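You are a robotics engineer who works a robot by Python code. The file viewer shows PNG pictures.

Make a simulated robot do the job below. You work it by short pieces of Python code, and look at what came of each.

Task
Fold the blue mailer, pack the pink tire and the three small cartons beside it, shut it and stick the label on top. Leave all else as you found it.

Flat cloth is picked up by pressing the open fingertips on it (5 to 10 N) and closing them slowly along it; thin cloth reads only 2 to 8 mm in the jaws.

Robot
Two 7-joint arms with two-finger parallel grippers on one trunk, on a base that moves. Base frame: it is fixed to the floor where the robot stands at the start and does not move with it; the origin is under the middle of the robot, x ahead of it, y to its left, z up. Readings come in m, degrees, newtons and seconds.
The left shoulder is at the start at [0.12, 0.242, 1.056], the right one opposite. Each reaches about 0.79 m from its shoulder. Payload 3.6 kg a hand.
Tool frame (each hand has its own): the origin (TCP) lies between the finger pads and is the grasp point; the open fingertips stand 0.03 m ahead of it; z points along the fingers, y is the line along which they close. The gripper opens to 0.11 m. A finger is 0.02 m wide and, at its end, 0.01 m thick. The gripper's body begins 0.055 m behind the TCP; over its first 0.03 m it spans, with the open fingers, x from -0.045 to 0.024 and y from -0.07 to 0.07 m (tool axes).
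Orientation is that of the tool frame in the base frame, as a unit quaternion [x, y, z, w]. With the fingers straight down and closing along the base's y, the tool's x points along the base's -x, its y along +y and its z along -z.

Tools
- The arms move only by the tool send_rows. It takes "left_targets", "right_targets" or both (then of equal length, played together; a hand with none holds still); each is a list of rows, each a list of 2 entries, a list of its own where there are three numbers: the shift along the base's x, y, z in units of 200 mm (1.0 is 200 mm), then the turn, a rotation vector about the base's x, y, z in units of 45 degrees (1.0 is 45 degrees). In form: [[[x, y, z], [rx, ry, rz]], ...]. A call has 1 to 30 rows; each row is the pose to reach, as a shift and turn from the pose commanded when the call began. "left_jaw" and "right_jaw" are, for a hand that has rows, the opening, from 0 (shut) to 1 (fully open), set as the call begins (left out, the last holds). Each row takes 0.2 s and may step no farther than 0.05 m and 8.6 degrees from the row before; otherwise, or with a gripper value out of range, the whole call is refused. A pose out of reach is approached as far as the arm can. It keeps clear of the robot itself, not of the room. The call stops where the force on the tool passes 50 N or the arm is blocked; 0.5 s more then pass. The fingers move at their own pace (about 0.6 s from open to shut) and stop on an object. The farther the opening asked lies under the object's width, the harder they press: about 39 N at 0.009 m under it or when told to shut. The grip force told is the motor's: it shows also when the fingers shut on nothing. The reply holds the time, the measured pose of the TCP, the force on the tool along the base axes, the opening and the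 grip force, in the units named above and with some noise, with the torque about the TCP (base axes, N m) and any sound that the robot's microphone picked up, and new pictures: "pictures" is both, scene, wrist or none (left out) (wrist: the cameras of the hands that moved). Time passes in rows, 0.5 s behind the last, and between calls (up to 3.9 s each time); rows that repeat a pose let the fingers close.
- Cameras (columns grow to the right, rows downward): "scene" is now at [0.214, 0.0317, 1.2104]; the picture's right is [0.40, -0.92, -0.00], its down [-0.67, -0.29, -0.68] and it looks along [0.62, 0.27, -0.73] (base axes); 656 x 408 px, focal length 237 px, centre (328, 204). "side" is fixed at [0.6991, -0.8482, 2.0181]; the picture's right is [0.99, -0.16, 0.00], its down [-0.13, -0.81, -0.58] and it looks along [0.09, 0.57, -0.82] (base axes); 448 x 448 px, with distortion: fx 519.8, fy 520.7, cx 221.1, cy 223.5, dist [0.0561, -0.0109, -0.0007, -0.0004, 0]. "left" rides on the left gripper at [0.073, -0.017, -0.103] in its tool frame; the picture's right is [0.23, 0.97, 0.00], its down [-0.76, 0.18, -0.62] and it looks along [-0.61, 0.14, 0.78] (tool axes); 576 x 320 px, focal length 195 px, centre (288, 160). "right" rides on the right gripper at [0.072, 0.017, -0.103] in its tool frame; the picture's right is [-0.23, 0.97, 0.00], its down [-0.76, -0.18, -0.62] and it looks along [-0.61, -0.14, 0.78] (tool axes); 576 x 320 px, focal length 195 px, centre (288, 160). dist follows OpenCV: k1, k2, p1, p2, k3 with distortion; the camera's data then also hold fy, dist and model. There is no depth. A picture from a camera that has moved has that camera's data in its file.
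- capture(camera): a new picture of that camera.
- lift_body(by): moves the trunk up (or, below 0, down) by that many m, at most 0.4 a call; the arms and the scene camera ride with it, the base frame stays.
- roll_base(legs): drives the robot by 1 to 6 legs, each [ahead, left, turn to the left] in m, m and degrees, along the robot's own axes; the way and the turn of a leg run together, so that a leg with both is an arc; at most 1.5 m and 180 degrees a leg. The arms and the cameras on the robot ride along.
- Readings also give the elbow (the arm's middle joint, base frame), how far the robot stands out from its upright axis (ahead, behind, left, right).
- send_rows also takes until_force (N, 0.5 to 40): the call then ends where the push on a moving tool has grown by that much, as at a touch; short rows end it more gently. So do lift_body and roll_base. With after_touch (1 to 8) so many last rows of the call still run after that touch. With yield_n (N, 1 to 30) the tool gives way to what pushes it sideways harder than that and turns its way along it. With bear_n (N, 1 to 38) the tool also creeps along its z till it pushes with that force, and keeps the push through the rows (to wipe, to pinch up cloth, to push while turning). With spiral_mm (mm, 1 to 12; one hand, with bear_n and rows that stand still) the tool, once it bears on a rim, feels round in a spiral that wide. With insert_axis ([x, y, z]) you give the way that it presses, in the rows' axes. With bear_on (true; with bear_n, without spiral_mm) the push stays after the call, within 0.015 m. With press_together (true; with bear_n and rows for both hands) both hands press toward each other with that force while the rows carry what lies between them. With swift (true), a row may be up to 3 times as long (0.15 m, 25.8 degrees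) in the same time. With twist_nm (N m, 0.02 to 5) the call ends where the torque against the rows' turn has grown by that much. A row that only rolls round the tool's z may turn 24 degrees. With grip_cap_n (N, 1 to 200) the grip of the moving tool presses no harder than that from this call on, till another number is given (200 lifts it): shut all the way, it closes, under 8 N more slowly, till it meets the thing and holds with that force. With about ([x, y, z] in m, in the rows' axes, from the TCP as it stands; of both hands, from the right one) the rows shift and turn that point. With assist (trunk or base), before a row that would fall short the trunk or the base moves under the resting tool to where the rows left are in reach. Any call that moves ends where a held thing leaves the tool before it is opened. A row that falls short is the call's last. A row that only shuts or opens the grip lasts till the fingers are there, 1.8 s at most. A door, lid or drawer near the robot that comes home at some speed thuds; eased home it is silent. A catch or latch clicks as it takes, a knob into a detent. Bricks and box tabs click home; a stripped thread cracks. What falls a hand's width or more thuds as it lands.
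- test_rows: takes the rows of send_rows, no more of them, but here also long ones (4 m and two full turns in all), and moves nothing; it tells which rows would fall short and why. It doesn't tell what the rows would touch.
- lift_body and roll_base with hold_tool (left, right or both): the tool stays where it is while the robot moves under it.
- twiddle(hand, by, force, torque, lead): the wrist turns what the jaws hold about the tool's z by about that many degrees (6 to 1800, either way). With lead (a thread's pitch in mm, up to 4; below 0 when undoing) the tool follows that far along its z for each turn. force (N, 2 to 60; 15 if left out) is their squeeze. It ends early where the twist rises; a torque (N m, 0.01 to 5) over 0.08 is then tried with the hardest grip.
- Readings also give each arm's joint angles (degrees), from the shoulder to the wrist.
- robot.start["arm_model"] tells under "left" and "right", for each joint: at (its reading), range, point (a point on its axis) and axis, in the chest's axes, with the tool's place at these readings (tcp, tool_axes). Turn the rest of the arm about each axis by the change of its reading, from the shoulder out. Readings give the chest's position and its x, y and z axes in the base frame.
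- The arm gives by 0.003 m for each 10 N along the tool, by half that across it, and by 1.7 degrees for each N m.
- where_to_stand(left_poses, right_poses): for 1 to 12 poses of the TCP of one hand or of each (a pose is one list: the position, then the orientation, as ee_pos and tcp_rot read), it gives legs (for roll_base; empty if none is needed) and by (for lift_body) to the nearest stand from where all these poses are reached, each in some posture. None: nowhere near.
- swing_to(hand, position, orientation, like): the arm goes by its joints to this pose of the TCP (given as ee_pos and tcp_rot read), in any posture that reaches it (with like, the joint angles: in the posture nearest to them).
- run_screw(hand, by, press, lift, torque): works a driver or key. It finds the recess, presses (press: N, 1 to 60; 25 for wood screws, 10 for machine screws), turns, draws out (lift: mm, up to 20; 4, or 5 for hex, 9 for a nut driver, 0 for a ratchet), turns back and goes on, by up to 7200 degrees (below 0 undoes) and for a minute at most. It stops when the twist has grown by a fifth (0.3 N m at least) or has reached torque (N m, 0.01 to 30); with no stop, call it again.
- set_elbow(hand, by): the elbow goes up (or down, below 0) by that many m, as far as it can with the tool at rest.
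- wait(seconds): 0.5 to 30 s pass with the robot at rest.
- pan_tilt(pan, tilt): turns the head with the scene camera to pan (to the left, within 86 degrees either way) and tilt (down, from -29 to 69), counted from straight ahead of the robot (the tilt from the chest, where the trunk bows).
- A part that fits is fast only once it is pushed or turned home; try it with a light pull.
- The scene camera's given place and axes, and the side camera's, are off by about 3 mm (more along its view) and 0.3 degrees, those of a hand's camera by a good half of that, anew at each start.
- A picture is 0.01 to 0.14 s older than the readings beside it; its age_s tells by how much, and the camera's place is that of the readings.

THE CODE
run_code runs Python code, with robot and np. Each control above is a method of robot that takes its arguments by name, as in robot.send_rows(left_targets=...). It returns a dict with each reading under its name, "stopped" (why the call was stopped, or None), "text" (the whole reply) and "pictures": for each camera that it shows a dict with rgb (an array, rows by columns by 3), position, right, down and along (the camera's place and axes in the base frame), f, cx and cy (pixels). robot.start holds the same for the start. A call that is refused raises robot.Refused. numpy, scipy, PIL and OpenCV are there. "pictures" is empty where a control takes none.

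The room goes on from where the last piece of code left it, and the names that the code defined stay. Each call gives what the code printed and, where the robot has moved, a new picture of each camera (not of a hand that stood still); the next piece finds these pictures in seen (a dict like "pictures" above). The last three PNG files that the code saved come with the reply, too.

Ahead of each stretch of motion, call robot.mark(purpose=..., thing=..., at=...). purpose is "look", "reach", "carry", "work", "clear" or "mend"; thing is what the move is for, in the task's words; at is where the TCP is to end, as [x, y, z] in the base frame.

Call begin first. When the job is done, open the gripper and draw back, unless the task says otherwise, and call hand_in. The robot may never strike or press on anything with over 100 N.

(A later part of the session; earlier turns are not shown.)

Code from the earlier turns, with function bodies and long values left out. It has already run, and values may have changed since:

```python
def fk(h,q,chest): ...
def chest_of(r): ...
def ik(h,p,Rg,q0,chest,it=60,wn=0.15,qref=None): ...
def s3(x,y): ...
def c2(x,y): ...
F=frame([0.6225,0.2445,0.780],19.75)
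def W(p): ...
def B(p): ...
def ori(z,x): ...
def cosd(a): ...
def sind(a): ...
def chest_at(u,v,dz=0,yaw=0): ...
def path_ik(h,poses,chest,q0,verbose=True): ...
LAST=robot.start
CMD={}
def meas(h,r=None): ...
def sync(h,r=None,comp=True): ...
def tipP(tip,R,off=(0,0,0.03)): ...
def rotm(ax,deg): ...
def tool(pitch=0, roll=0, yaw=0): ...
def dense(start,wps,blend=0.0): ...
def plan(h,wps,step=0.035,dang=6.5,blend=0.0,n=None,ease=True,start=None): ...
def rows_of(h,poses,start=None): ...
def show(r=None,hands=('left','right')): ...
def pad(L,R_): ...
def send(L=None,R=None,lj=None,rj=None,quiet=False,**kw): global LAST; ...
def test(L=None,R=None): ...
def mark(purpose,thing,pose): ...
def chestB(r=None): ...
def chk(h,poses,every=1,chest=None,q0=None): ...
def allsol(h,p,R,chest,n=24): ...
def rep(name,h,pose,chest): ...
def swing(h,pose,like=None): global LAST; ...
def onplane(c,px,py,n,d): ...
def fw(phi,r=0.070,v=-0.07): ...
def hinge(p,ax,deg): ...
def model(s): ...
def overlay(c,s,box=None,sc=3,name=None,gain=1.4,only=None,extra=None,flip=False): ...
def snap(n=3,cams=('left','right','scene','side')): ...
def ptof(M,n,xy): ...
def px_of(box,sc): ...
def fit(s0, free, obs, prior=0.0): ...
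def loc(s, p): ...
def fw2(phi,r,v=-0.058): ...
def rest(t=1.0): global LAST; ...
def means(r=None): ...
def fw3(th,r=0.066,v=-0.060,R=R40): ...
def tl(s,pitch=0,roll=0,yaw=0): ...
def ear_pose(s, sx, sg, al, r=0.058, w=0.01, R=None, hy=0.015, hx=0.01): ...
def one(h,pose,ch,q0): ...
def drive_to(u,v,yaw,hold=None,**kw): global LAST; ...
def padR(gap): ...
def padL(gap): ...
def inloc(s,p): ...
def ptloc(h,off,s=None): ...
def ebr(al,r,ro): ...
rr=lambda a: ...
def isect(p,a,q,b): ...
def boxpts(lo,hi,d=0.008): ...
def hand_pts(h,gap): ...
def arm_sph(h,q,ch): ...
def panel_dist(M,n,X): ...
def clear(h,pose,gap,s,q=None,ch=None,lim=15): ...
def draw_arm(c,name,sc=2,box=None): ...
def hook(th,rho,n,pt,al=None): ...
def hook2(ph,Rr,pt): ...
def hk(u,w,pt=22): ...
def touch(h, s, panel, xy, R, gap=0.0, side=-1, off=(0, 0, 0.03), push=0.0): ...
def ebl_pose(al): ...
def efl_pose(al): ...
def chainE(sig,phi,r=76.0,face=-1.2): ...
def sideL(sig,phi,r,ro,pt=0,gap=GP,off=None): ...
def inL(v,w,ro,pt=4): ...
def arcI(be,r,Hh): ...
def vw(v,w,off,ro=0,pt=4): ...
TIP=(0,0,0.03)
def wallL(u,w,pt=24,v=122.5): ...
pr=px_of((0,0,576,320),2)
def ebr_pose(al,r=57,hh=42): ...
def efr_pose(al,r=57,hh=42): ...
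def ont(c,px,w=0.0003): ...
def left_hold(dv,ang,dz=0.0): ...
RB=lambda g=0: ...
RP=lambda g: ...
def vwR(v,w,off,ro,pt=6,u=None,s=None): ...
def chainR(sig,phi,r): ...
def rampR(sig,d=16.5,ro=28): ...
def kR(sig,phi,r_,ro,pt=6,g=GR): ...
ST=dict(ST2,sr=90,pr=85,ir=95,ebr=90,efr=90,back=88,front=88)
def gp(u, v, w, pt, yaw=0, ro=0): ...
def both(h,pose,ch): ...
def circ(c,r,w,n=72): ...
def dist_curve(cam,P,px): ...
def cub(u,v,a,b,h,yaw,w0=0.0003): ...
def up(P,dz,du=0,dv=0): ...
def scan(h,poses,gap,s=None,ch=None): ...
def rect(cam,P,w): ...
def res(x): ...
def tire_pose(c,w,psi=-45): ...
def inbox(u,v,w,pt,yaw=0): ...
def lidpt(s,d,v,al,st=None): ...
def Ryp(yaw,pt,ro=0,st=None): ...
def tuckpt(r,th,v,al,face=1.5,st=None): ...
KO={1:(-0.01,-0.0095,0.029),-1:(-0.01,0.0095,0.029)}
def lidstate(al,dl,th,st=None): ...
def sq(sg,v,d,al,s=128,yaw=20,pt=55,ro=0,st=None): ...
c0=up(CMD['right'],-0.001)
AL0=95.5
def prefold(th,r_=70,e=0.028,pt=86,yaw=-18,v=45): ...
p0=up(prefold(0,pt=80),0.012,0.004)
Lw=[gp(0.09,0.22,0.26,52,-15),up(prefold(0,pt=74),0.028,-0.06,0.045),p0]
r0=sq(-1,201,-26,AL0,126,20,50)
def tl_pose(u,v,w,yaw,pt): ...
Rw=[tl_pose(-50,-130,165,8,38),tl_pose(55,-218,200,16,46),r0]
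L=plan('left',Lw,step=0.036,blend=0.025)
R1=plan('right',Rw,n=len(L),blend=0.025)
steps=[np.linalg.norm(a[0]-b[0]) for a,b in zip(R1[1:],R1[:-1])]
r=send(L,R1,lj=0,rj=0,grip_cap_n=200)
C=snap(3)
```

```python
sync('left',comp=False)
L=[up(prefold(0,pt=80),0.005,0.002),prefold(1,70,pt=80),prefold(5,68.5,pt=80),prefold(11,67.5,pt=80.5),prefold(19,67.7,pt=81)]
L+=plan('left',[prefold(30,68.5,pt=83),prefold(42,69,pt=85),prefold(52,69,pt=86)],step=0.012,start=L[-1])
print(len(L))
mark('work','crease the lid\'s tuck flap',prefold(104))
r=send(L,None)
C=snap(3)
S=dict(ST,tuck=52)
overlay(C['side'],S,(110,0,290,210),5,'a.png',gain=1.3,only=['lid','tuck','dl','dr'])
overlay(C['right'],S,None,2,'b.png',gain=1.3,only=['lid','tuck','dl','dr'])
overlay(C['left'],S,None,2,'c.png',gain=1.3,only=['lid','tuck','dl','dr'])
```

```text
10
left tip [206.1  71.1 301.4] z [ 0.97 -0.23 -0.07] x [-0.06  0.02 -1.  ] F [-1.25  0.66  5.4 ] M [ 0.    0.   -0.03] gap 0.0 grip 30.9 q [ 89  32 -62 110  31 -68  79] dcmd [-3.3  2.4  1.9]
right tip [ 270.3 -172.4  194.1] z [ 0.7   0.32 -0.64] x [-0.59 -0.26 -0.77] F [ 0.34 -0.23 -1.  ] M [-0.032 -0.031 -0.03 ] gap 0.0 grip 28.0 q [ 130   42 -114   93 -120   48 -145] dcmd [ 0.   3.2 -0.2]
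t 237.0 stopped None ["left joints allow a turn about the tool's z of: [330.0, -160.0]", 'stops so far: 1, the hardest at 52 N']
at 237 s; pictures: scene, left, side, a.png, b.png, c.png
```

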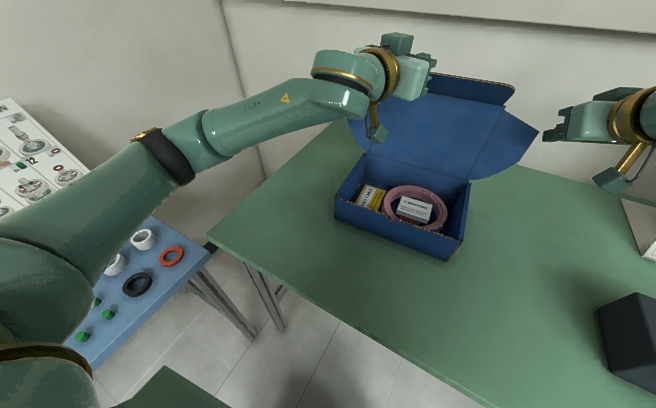

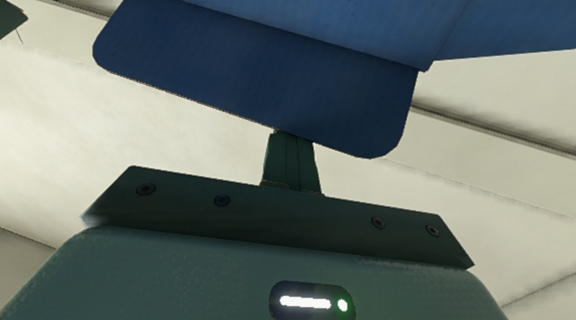

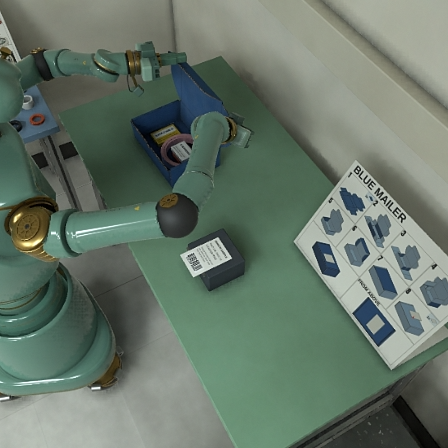

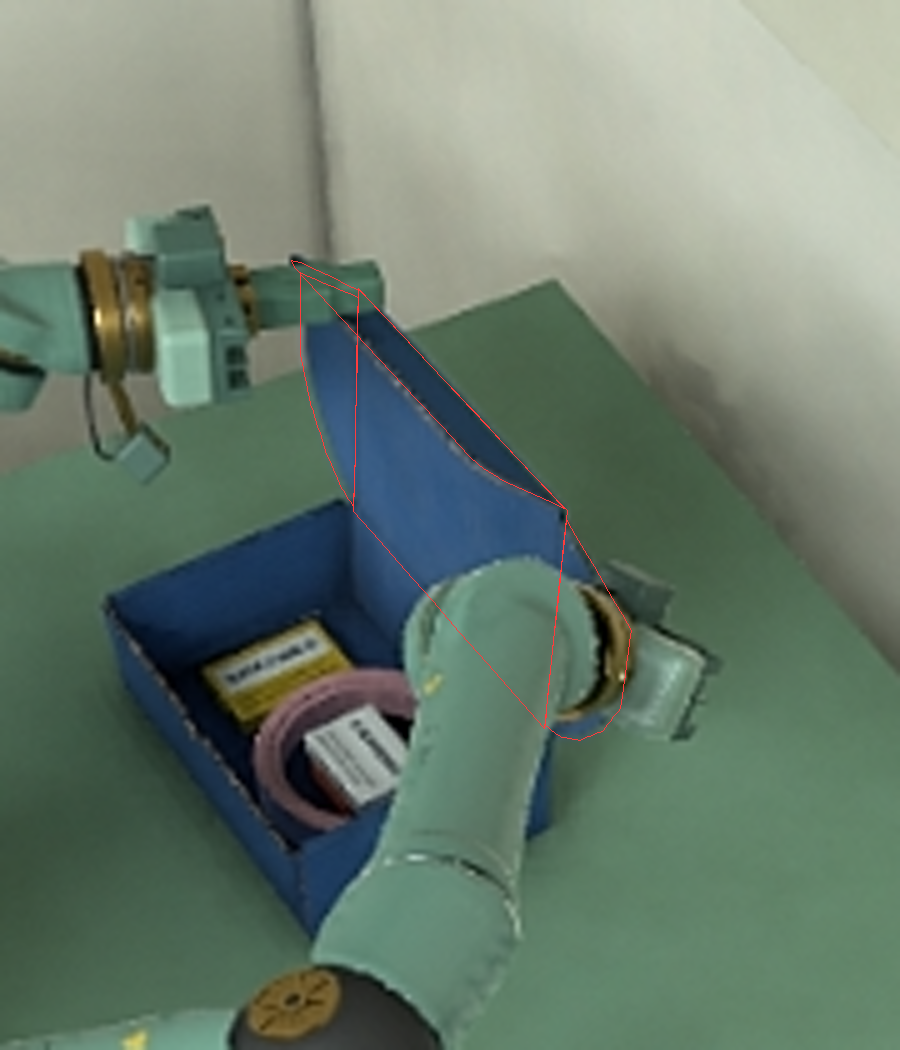

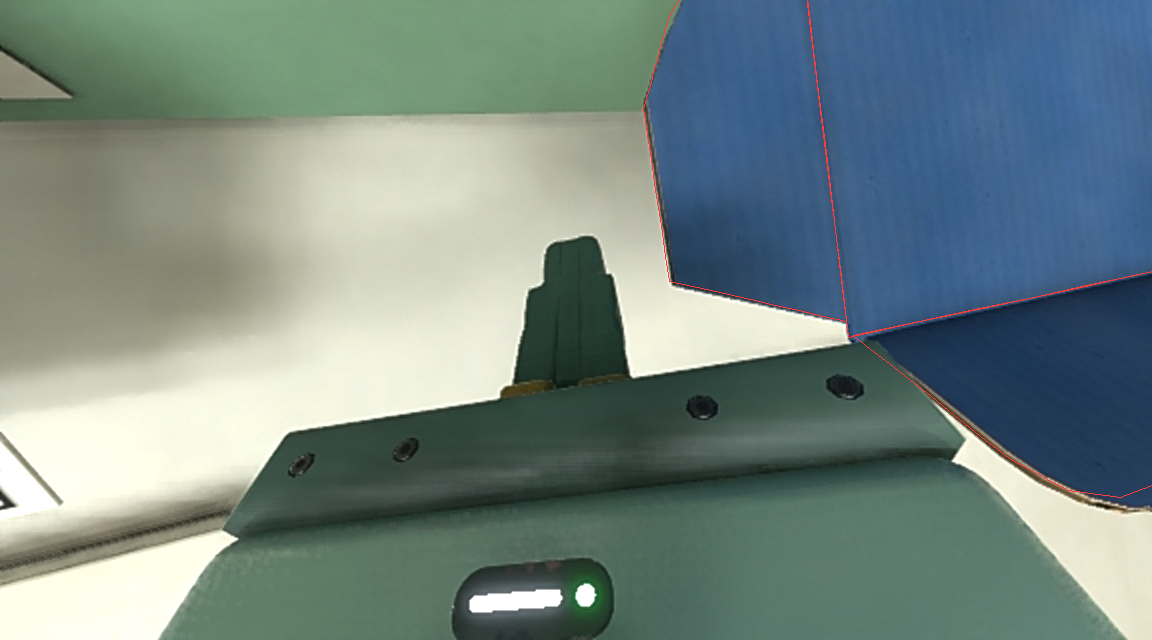

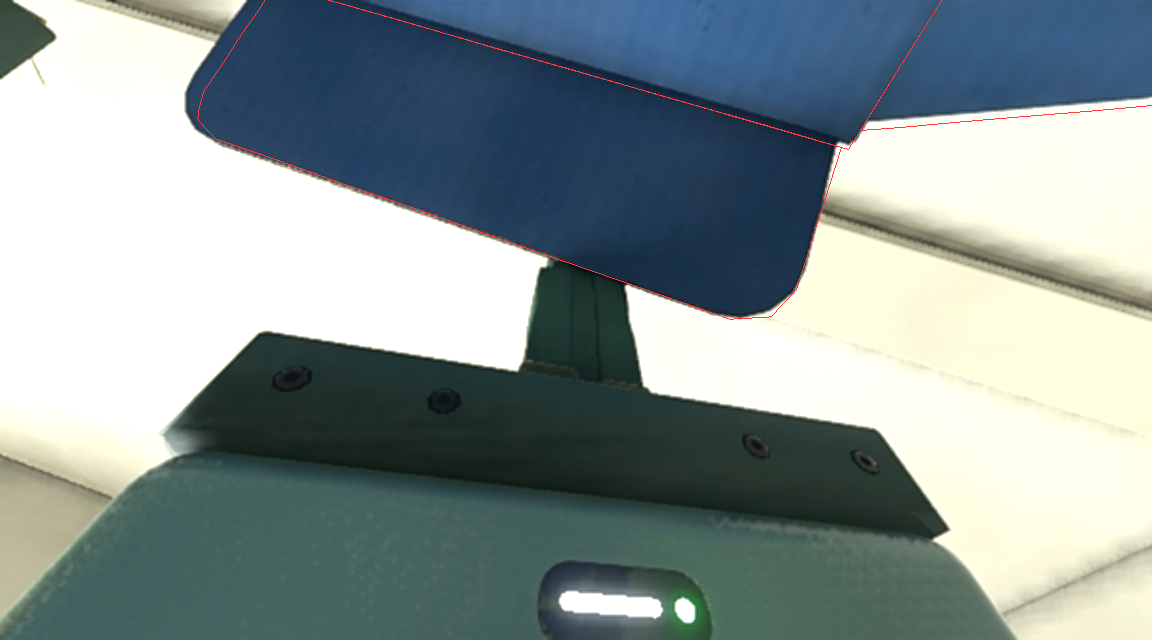

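```python
L=plan('left',[prefold(65,69.5,pt=88),prefold(80,70,pt=91),prefold(93,70,pt=94),prefold(103,70,pt=97)],step=0.014,dang=5)
r=send(L,None)
C=snap(2,('side','left'))
overlay(C['left'],dict(ST,tuck=102),None,2,'a.png',gain=1.3,only=['lid','tuck','dl','dr'])
l0=sq(1,201,-26,AL0,126,20,50)
Lw=[prefold(85,70,pt=92),prefold(65,71,pt=86),up(prefold(48,76,pt=80,v=60),0.004),tl_pose(72,165,300,-19,68),tl_pose(100,222,235,-20,54),l0]
L=plan('left',Lw,step=0.03,dang=6.5,blend=0.015); print(len(L)); scan('left',L[4:],0.0,dict(ST,tuck=50))
```

```text
left tip [187.8  70.3 248.2] z [ 0.97 -0.23  0.11] x [ 0.11 -0.02 -0.99] F [-0.42  0.9   2.6 ] M [ 0.025 -0.02  -0.01 ] gap 0.0 grip 29.7 q [ 73  33 -61 114   1 -59  86] dcmd [-0.3  2.5  0.4]
right tip [ 270.7 -172.4  193.8] z [ 0.7   0.32 -0.64] x [-0.59 -0.26 -0.77] F [-0.49  0.71  0.3 ] M [0. 0. 0.] gap 0.0 grip 28.3 q [ 130   42 -114   93 -120   48 -145] dcmd [ 0.4  3.2 -0.5]
t 238.5 stopped None ["left joints allow a turn about the tool's z of: [340.0, -170.0]", 'stops so far: 1, the hardest at 52 N']
12
left 7 [239 247 194] j4:60 0.0 {}
at 238 s; pictures: scene, left, side, a.png
```

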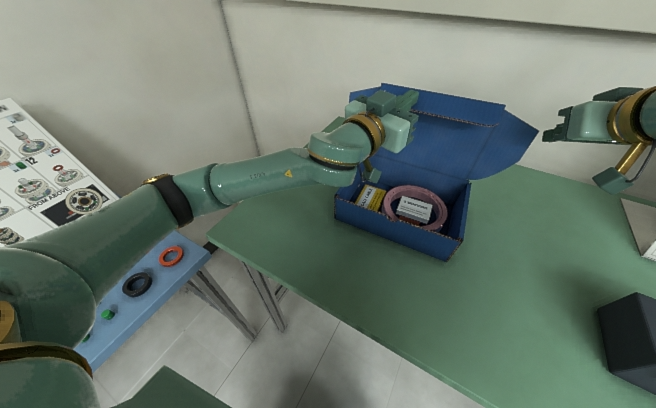

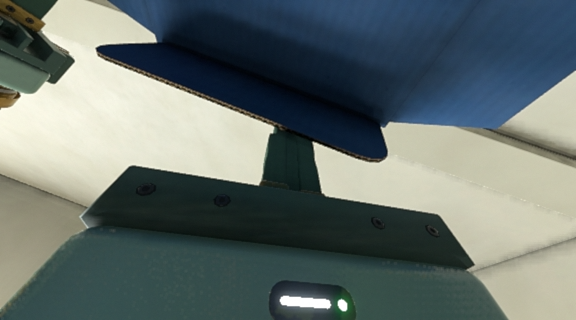

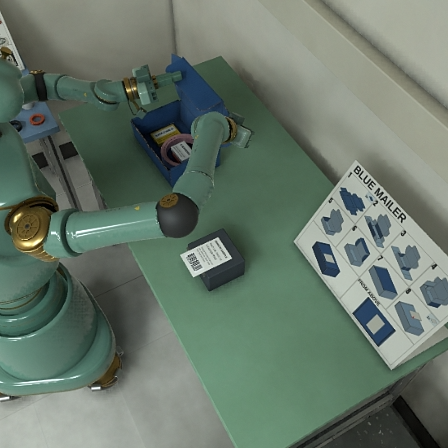

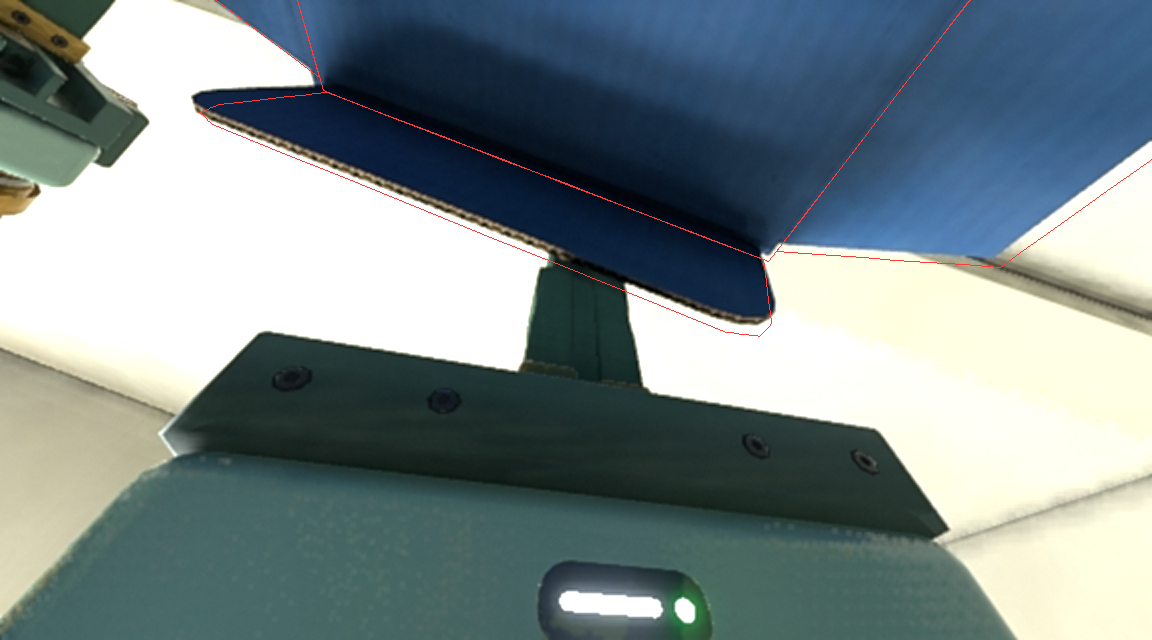

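```python
Lw=[prefold(85,70,pt=92),prefold(65,70.5,pt=86),up(prefold(42,74,pt=80,v=52),0.003),tl_pose(80,165,308,-19,68),tl_pose(100,222,235,-20,54),l0]
L=plan('left',Lw,step=0.03,dang=6.5,blend=0.015)
mark('reach','the lid\'s dust flaps',l0)
r=send(L,None)
C=snap(3)
S=dict(ST,tuck=48)
overlay(C['scene'],S,(290,20,600,300),3,'a.png',gain=1.3,only=['lid','tuck','dl','dr','base'])
overlay(C['right'],S,None,2,'b.png',gain=1.3,only=['lid','tuck','dl','dr'])
overlay(C['left'],S,None,2,'c.png',gain=1.3,only=['lid','tuck','dl','dr'])
print(ptloc('left',KO[1]),ptloc('right',KO[-1]))
```

```text
left tip [239.4 246.4 193.9] z [ 0.74 -0.2  -0.64] x [-0.62  0.18 -0.77] F [ 0.28 -0.42  0.1 ] M [-0.003 -0.009  0.02 ] gap 0.0 grip 30.5 q [ 97  44 -65  84  87 -70  35] dcmd [ 0.1 -0.7 -0.4]
right tip [ 270.1 -173.1  192.7] z [ 0.7   0.32 -0.64] x [-0.59 -0.26 -0.77] F [-0.24 -0.66 -1.2 ] M [ 0.009 -0.003  0.01 ] gap 0.0 grip 28.8 q [ 130   42 -114   93 -120   48 -145] dcmd [-0.2  2.4 -1.6]
t 241.4 stopped None ["left joints allow a turn about the tool's z of: [200.0, -130.0]", 'stops so far: 1, the hardest at 52 N']
[127.3 200.4 201.9] [ 127.2 -198.5  200.8]
at 241 s; pictures: scene, left, side, a.png, b.png, c.png
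```

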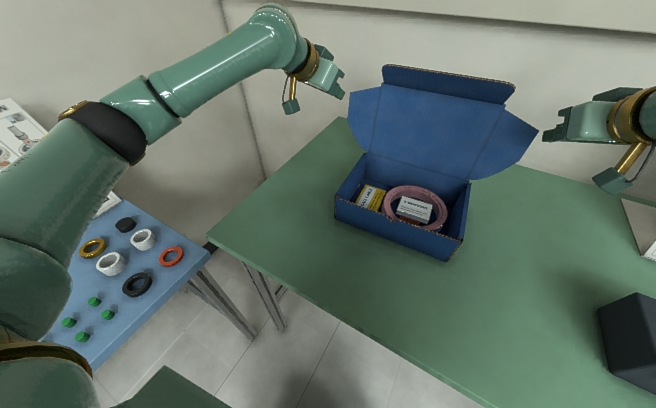

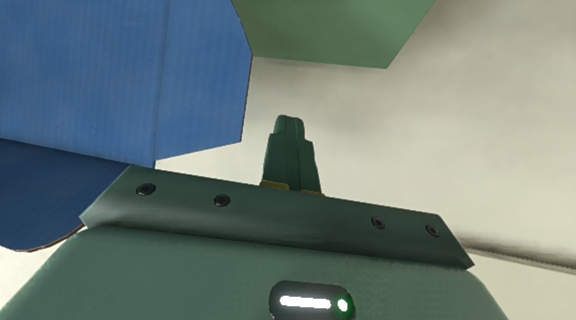

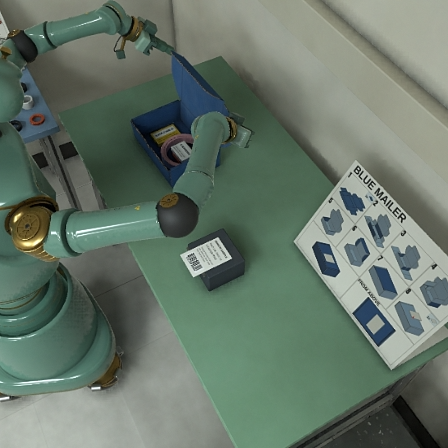

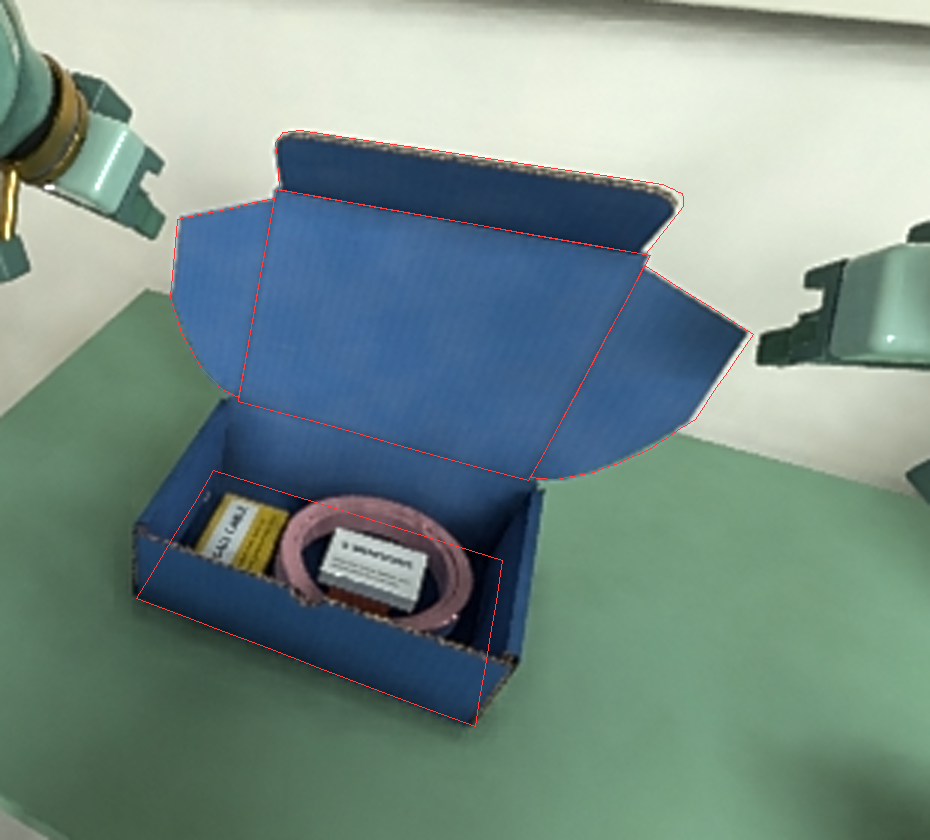

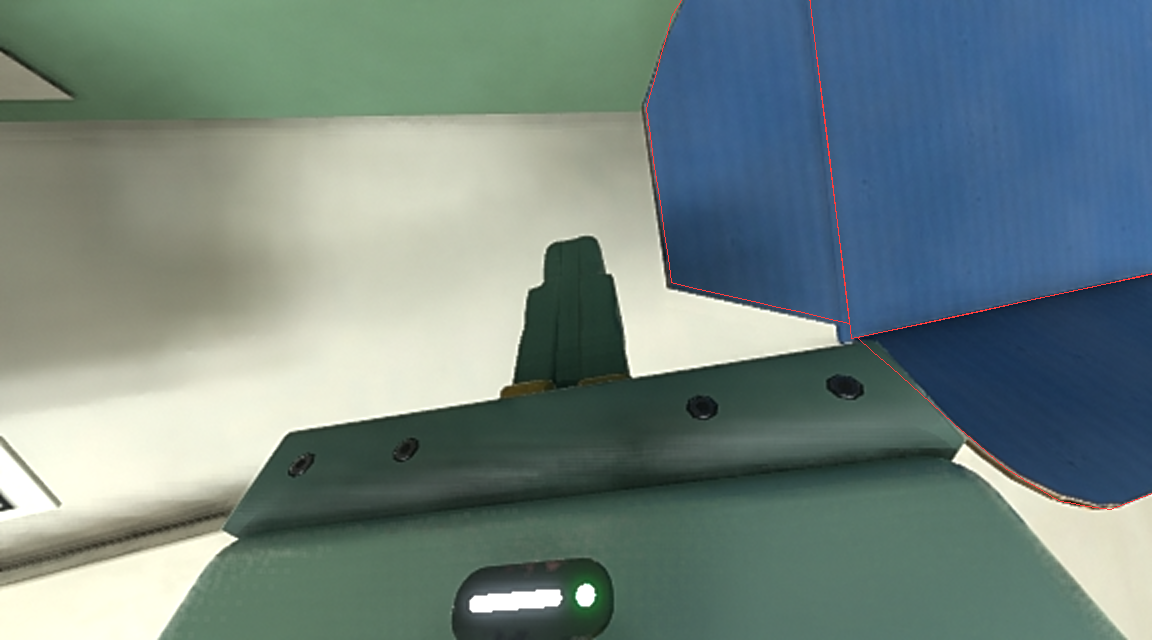

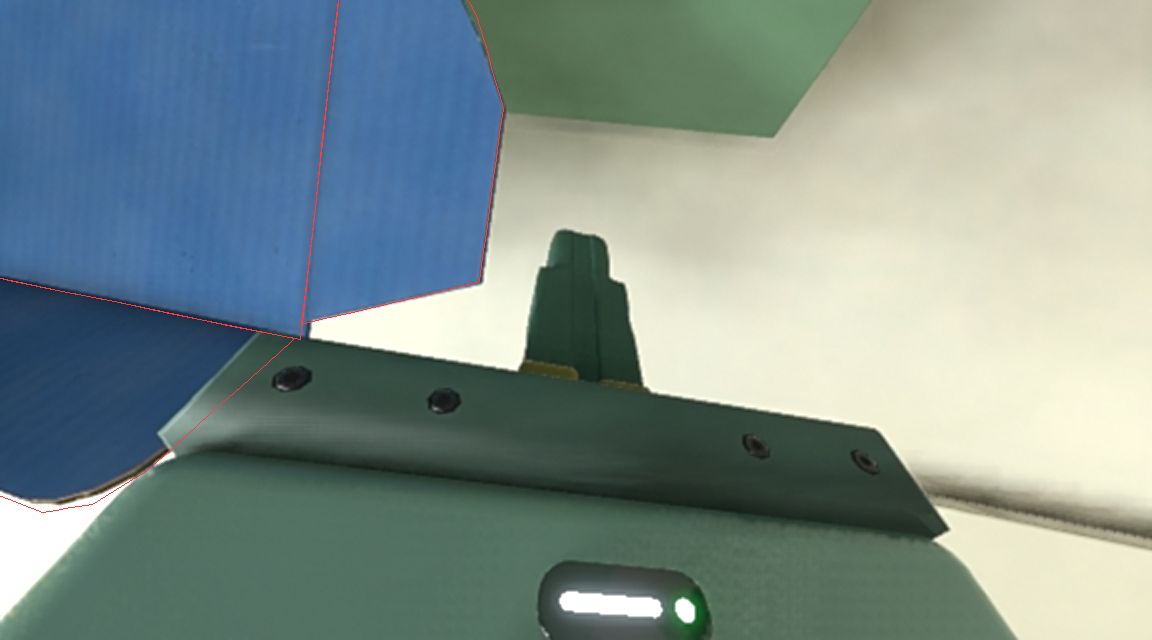

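```python
ST['tuck']=50; AL0=94.5; ST['lid']=180-ST['back']-AL0
sync('left',comp=False); sync('right',comp=False)
SK=122
def sqd(sg,de,al=None,yaw=20,pt=50,dv=0):
    al=AL0 if al is None else al
    if de<=70: v,d=105+70*cosd(de),70*sind(de)-26
    else: v,d=114.5+42*cosd(de)+1.5*(de-70)/20*(de<=90)+1.5*(de>90),42*sind(de)
    return sq(sg,v+dv,d,al,SK,yaw,pt)
def sqpath(sg):
    X=[sqd(sg,0,dv=15),sqd(sg,0,dv=5),sqd(sg,3,dv=-0.5),sqd(sg,9,dv=-2),sqd(sg,17,dv=-2)]
    h='left' if sg>0 else 'right'
    return X+plan(h,[sqd(sg,30,dv=-1.5),sqd(sg,45,dv=-1),sqd(sg,62,dv=-0.5)],n=5,start=X[-1])
L=sqpath(1); R1=sqpath(-1)
for de,al,yaw,pt in ((62,AL0,20,50),(80,AL0,24,50),(96,92,30,50),(96,75,35,49),(96,55,40,47),(96,40,43,46),(96,29,45,45)):
    for h,sg in (('left',1),('right',-1)):
        P=sqd(sg,de,al,yaw,pt); print(h,de,al,one(h,P,chestB(),LAST[h+'_joint angles']),clear(h,P,0,lidstate(al,de,50)))
mark('work','fold the lid\'s dust flaps in',R1[-1])
r=send(L,R1)
C=snap(3)
S=lidstate(AL0,62,50)
overlay(C['scene'],S,(290,20,600,300),3,'a.png',gain=1.3,only=['lid','tuck','dl','dr','base'])
overlay(C['right'],S,None,2,'b.png',gain=1.3,only=['lid','tuck','dl','dr'])
overlay(C['left'],S,None,2,'c.png',gain=1.3,only=['lid','tuck','dl','dr'])
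```

```text
left 62 94.5 j4:39 {'fing-dl': -1}
right 62 94.5 j5:28 {'fing-dr': -1}
left 80 94.5 j4:39 {'fing-dl': -1}
right 80 94.5 j5:30 {'fing-dr': -1}
left 96 92 j4:40 {'fing-dl': -1}
right 96 92 j7:33 {'fing-dr': -1}
left 96 75 j4:34 {'fing-dl': -1}
right 96 75 j4:29 {'fing-dr': -1}
left 96 55 j4:29 {'body-tuck': 11, 'fing-dl': -1}
right 96 55 j4:24 {'body-tuck': 11, 'fing-dr': -1}
left 96 40 j4:27 {'fing-dl': -1}
right 96 40 j4:22 {'fing-dr': -1}
left 96 29 j4:27 {'fing-dl': -1}
right 96 29 j4:22 {'fing-dr': -1}
left tip [180.  180.5 196.4] z [ 0.74 -0.21 -0.64] x [-0.62  0.17 -0.77] F [-0.9   1.92  0.1 ] M [-0.04   0.036  0.07 ] gap 0.0 grip 30.5 q [ 97  46 -67 104  82 -77  57] dcmd [-0.   1.7  0.6]
right tip [ 202.6 -118.7  198.6] z [ 0.7   0.31 -0.64] x [-0.58 -0.26 -0.77] F [ 0.1  -2.69  0.3 ] M [-0.01  -0.028  0.   ] gap 0.0 grip 28.2 q [ 133   39 -113  108 -134   58 -128] dcmd [ 0.7 -1.7  2.7]
t 243.8 stopped None ["left joints allow a turn about the tool's z of: [230.0, -110.0]", "right joints allow a turn about the tool's z of: [340.0, -70.0]", 'stops so far: 1, the hardest at 52 N']
at 244 s; pictures: scene, right, left, side, a.png, b.png, c.png
```

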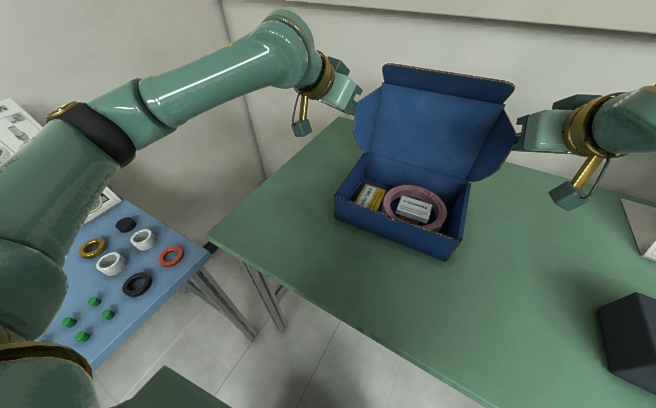

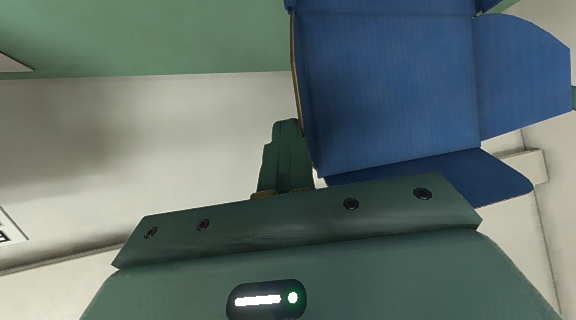

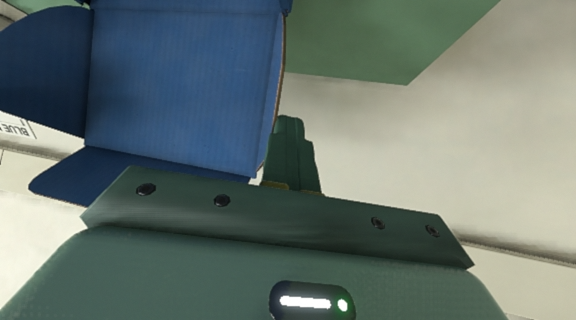

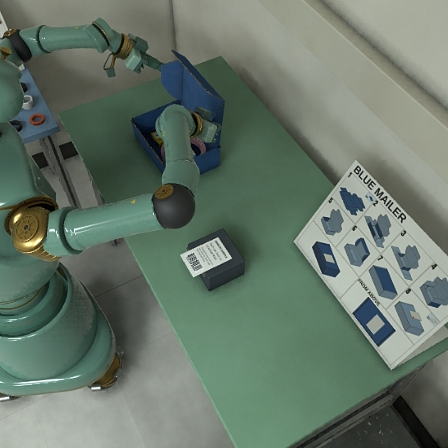

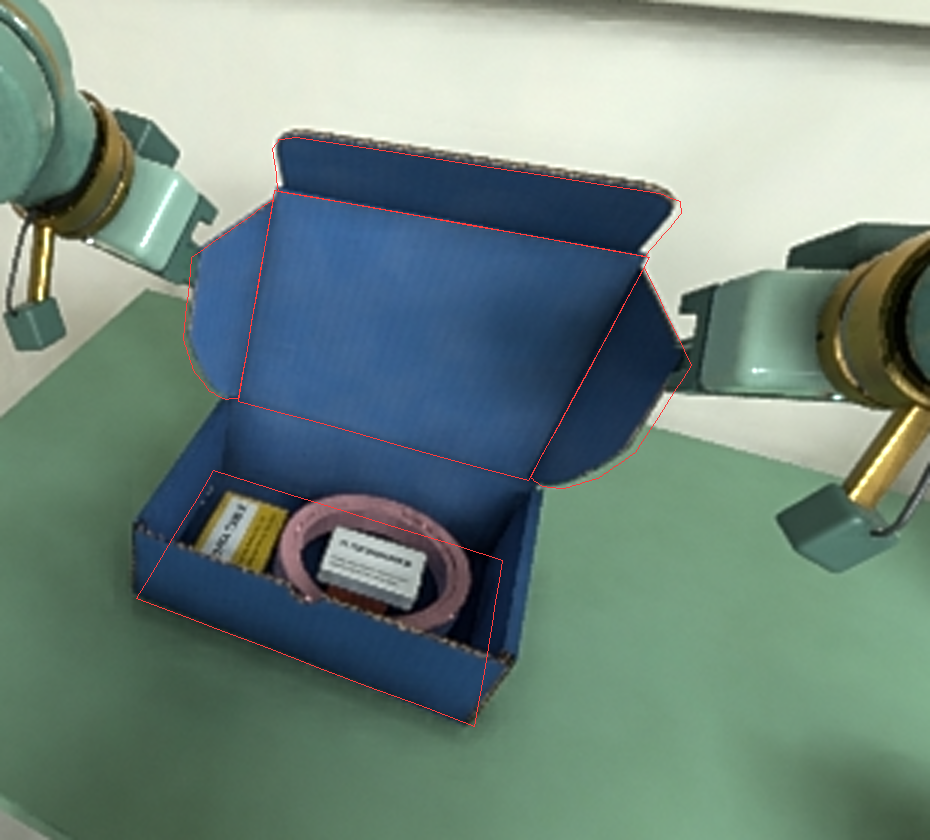

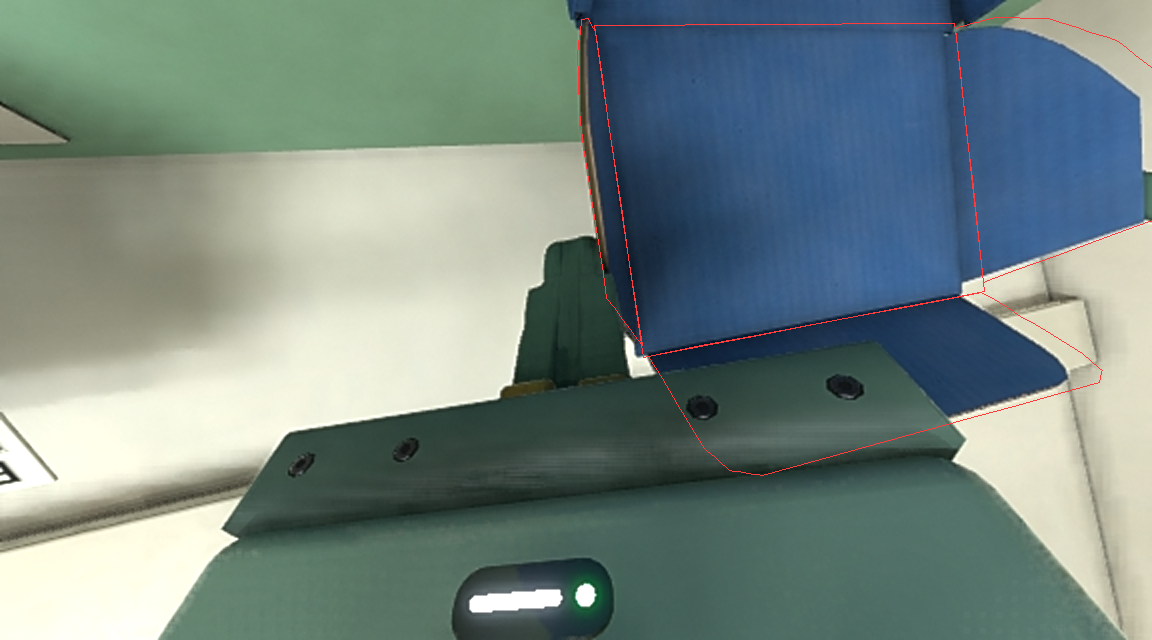

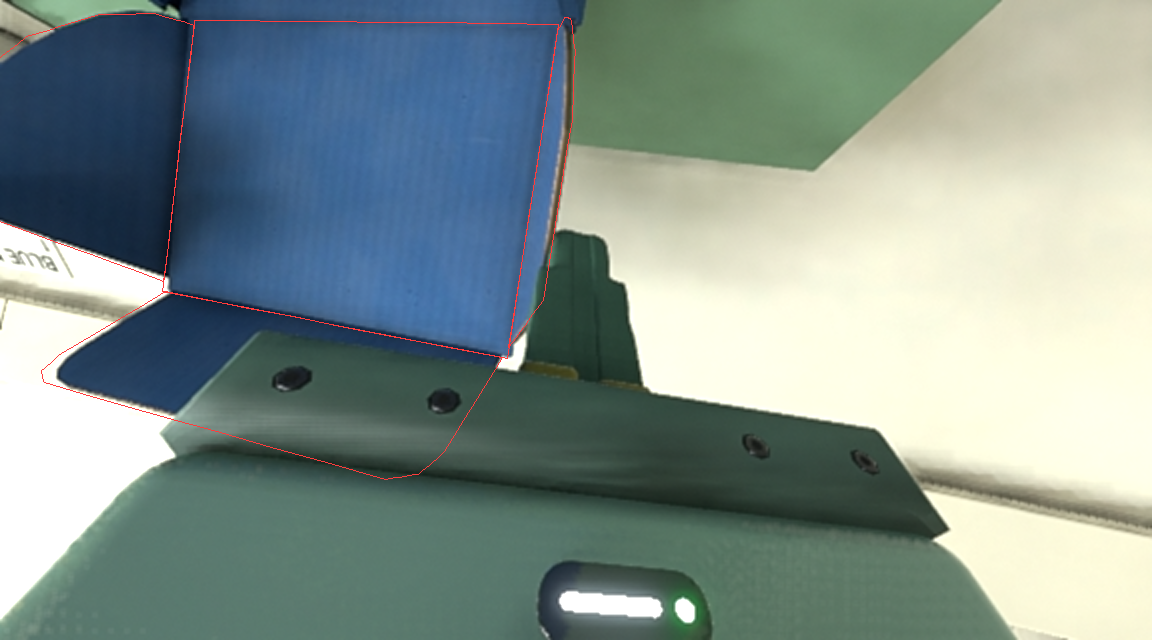

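```python
AL0=95
sync('left',comp=False); sync('right',comp=False)
def tiltkeys(sg,als): return [sqd(sg,96,a,np.interp(a,[29,55,75,92],[46,44,39,31]),np.interp(a,[29,92],[45,50])) for a in als]
L=plan('left',[sqd(1,70),sqd(1,82,yaw=24)]+tiltkeys(1,(92,82,72)),n=10,blend=0.004)
R1=plan('right',[sqd(-1,70),sqd(-1,82,yaw=24)]+tiltkeys(-1,(92,82,72)),n=10,blend=0.004)
mark('work','tilt the lid with its dust flaps held in',R1[-1])
r=send(L,R1)
print(ptloc('left',KO[1]),ptloc('right',KO[-1]))
C=snap(3)
S=lidstate(72,96,49)
overlay(C['scene'],S,(290,20,600,300),3,'a.png',gain=1.5,only=['lid','tuck','dl','dr','base'])
overlay(C['right'],S,None,2,'b.png',gain=1.6,only=['lid','tuck','dl','dr','pr'])
overlay(C['left'],S,None,2,'c.png',gain=1.6,only=['lid','tuck','dl','dr','pl'])
```

```text
left tip [134.  150.5 175.9] z [ 0.61 -0.43 -0.66] x [-0.54  0.38 -0.75] F [-0.23  1.14  1.2 ] M [-0.026 -0.044  0.03 ] gap 0.0 grip 30.3 q [ 93  51 -65 108  95 -69  33] dcmd [-0.3  0.6  1.3]
right tip [152.2 -96.6 174.3] z [ 0.54  0.52 -0.67] x [-0.48 -0.46 -0.75] F [ 1.58 -1.52  0.8 ] M [-0.001 -0.063 -0.07 ] gap 0.0 grip 28.0 q [ 130   45 -112  113 -120   45 -147] dcmd [-0.1 -1.7 -0.2]
t 246.0 stopped None ["left joints allow a turn about the tool's z of: [200.0, -140.0]", "right joints allow a turn about the tool's z of: [360.0, -60.0]", 'stops so far: 1, the hardest at 52 N']
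[ 11.6 112.3 183.8] [  11.5 -113.3  182.2]
at 246 s; pictures: scene, right, left, side, a.png, b.png, c.png
```

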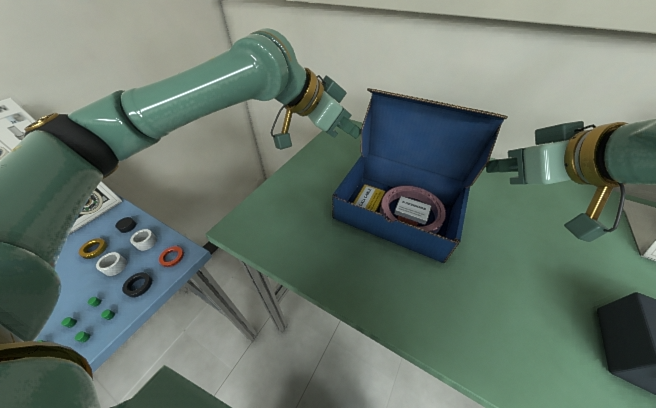

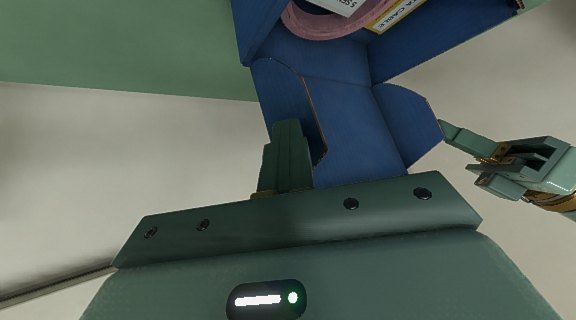

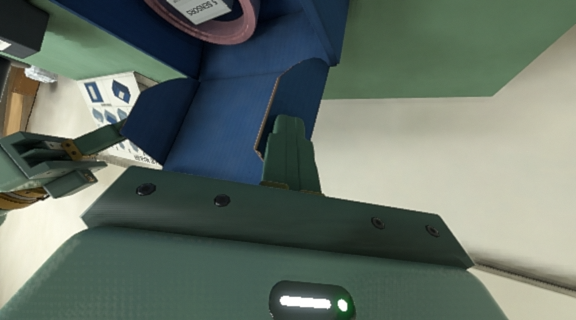

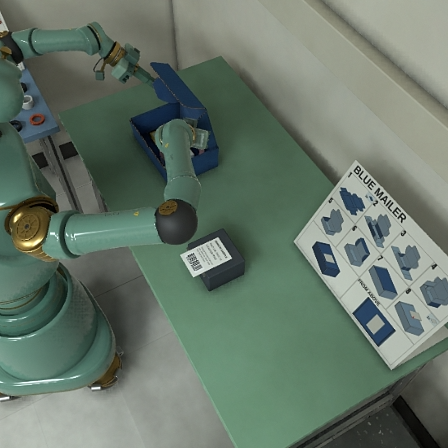

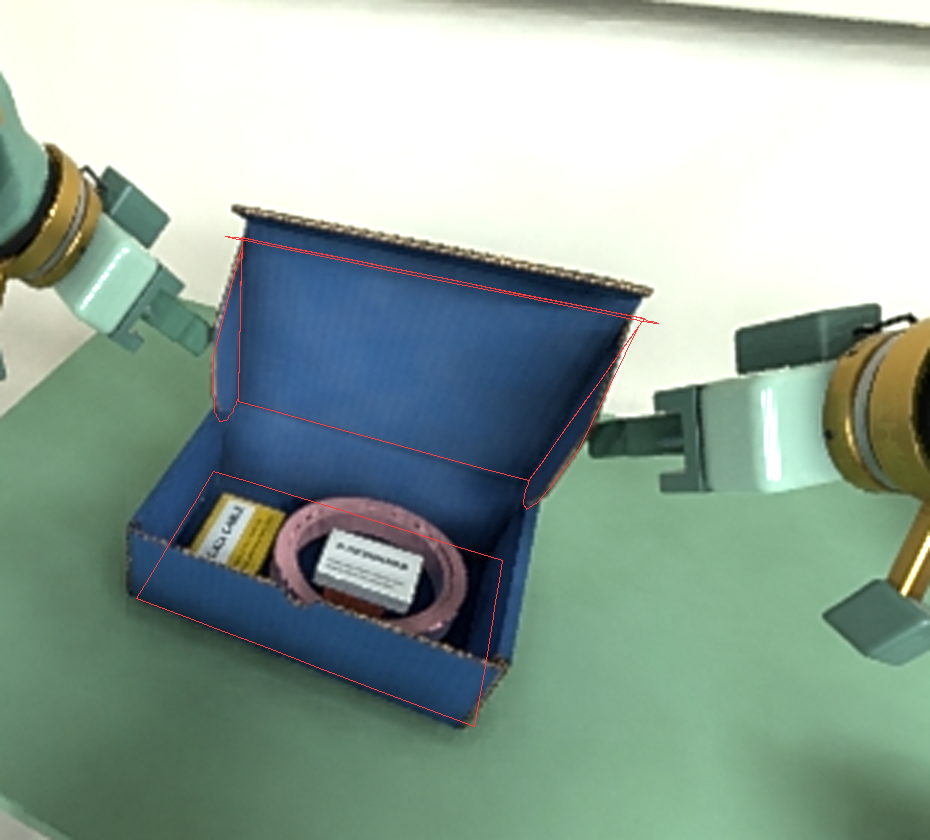

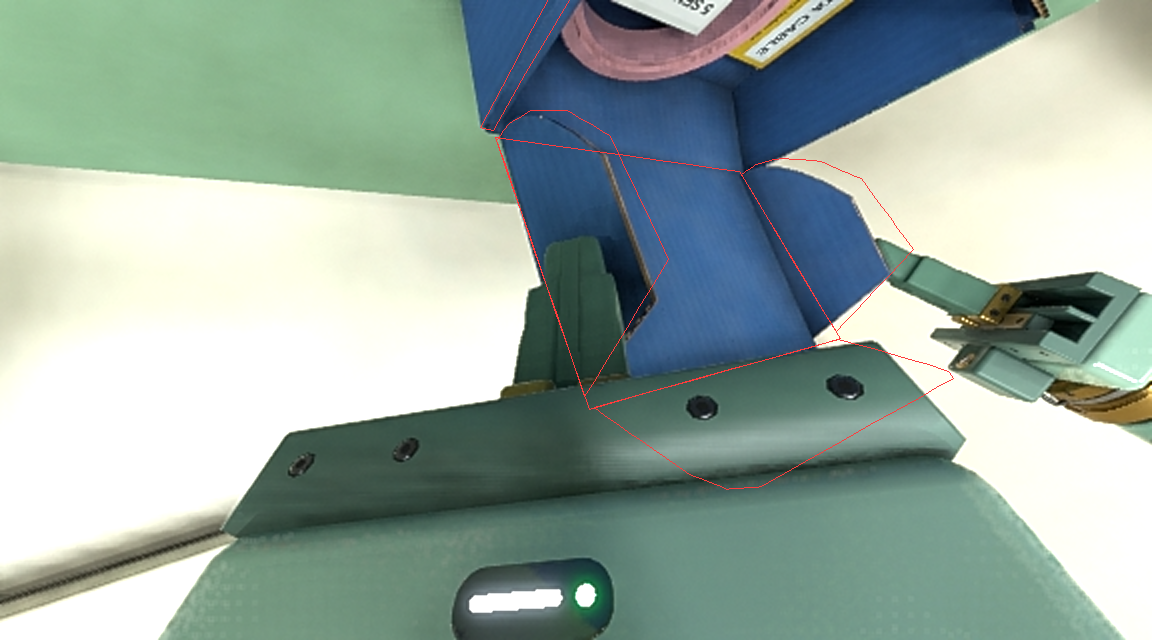

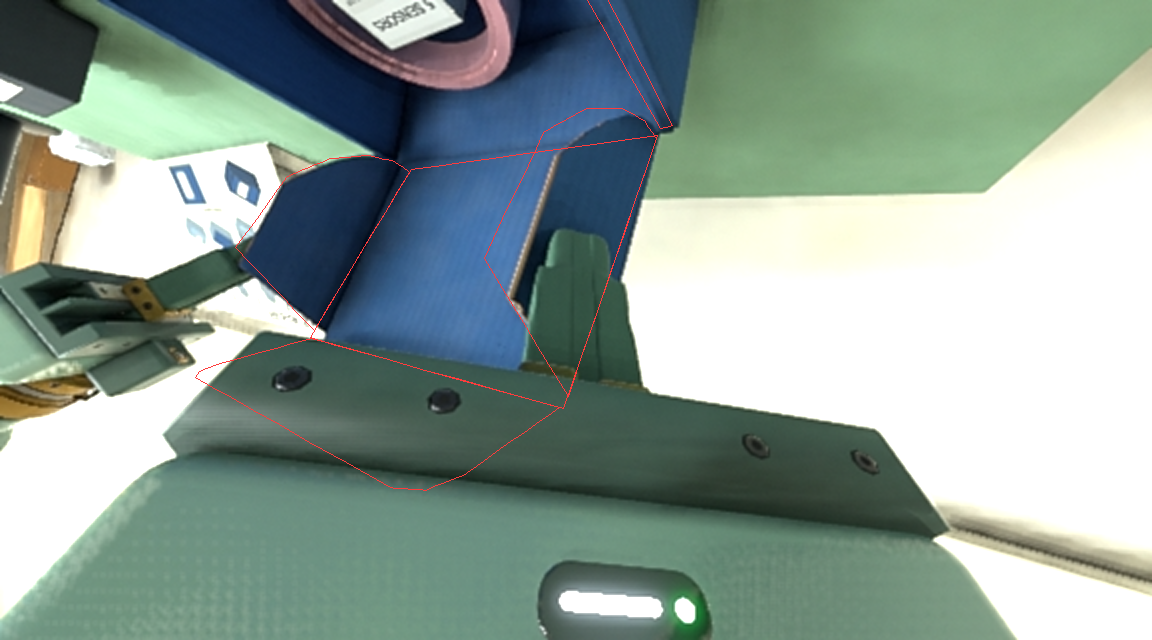

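```python
cs,cr,cl=C['scene'],C['right'],C['left']; ps=px_of((290,20,600,300),3)
obs=[(cs,ps(131,596),'base',1),(cs,ps(465,726),'base',0),(cs,ps(238,209),'tuck',4),(cs,ps(645,290),'tuck',5),
     (cr,pr(657,297),'dr',5),(cr,pr(604,152),'dr',4),(cr,pr(853,197),'dl',4),(cr,pr(886,278),'dl',5),(cr,pr(815,340),'lid',2),(cr,pr(742,171),'lid',1),(cr,pr(500,137),'lid',0),
     (cl,pr(513,299),'dl',5),(cl,pr(557,153),'dl',4),(cl,pr(243,264),'dr',5),(cl,pr(282,185),'dr',4),(cl,pr(326,338),'lid',3),(cl,pr(660,135),'lid',1),(cl,pr(402,168),'lid',0)]
S5=fit(lidstate(78,95,49),['u','v','yaw','back','lid','dl','dr','tuck'],obs)
def inlid(st,X):
    x=inloc(st,X)*1000; b=st['back']; al=180-b-st['lid']; Hg=np.array([84.5+78*cosd(b),1.5+78*sind(b)]); y=x[[0,2]]-Hg
    return np.round([y@[-cosd(al),sind(al)],y@[-sind(al),-cosd(al)],x[1]],1)
print('alpha',180-S5['back']-S5['lid'])
for h,sg in (('left',1),('right',-1)):
    p,R=meas(h); print(h,inlid(S5,p+R@np.array(KO[sg])))
overlay(cr,S5,(200,20,480,220),4,'b.png',gain=1.6,only=['lid','tuck','dl','dr','pr'])
overlay(cl,S5,(100,20,380,220),4,'c.png',gain=1.6,only=['lid','tuck','dl','dr','pl'])
```

```text
{'u': 128.5, 'v': 29.8, 'yaw': 2.2, 'back': 86.6, 'lid': 15.4, 'dl': 96.2, 'dr': 90.0, 'tuck': 51.7} res [-0.  -1.  -0.4  1.2  4.9  0.6 -5.4 -0.9 -0.8 -1.4  0.7  2.   0.3 -0.1
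  3.6 -3.3  0.8  3.4 -2.1  1.1 -0.4 -2.5 -0.4 -0.4  0.1  5.7 -0.9  1.2
  0.1  2.2 -0.1  3.7 -0.1  1.1  2.1 -0.7]
alpha 77.99705272035833
left [118.7  56.5 109.2]
right [ 115.6   49.3 -116.2]
at 246 s; pictures: b.png, c.png
```

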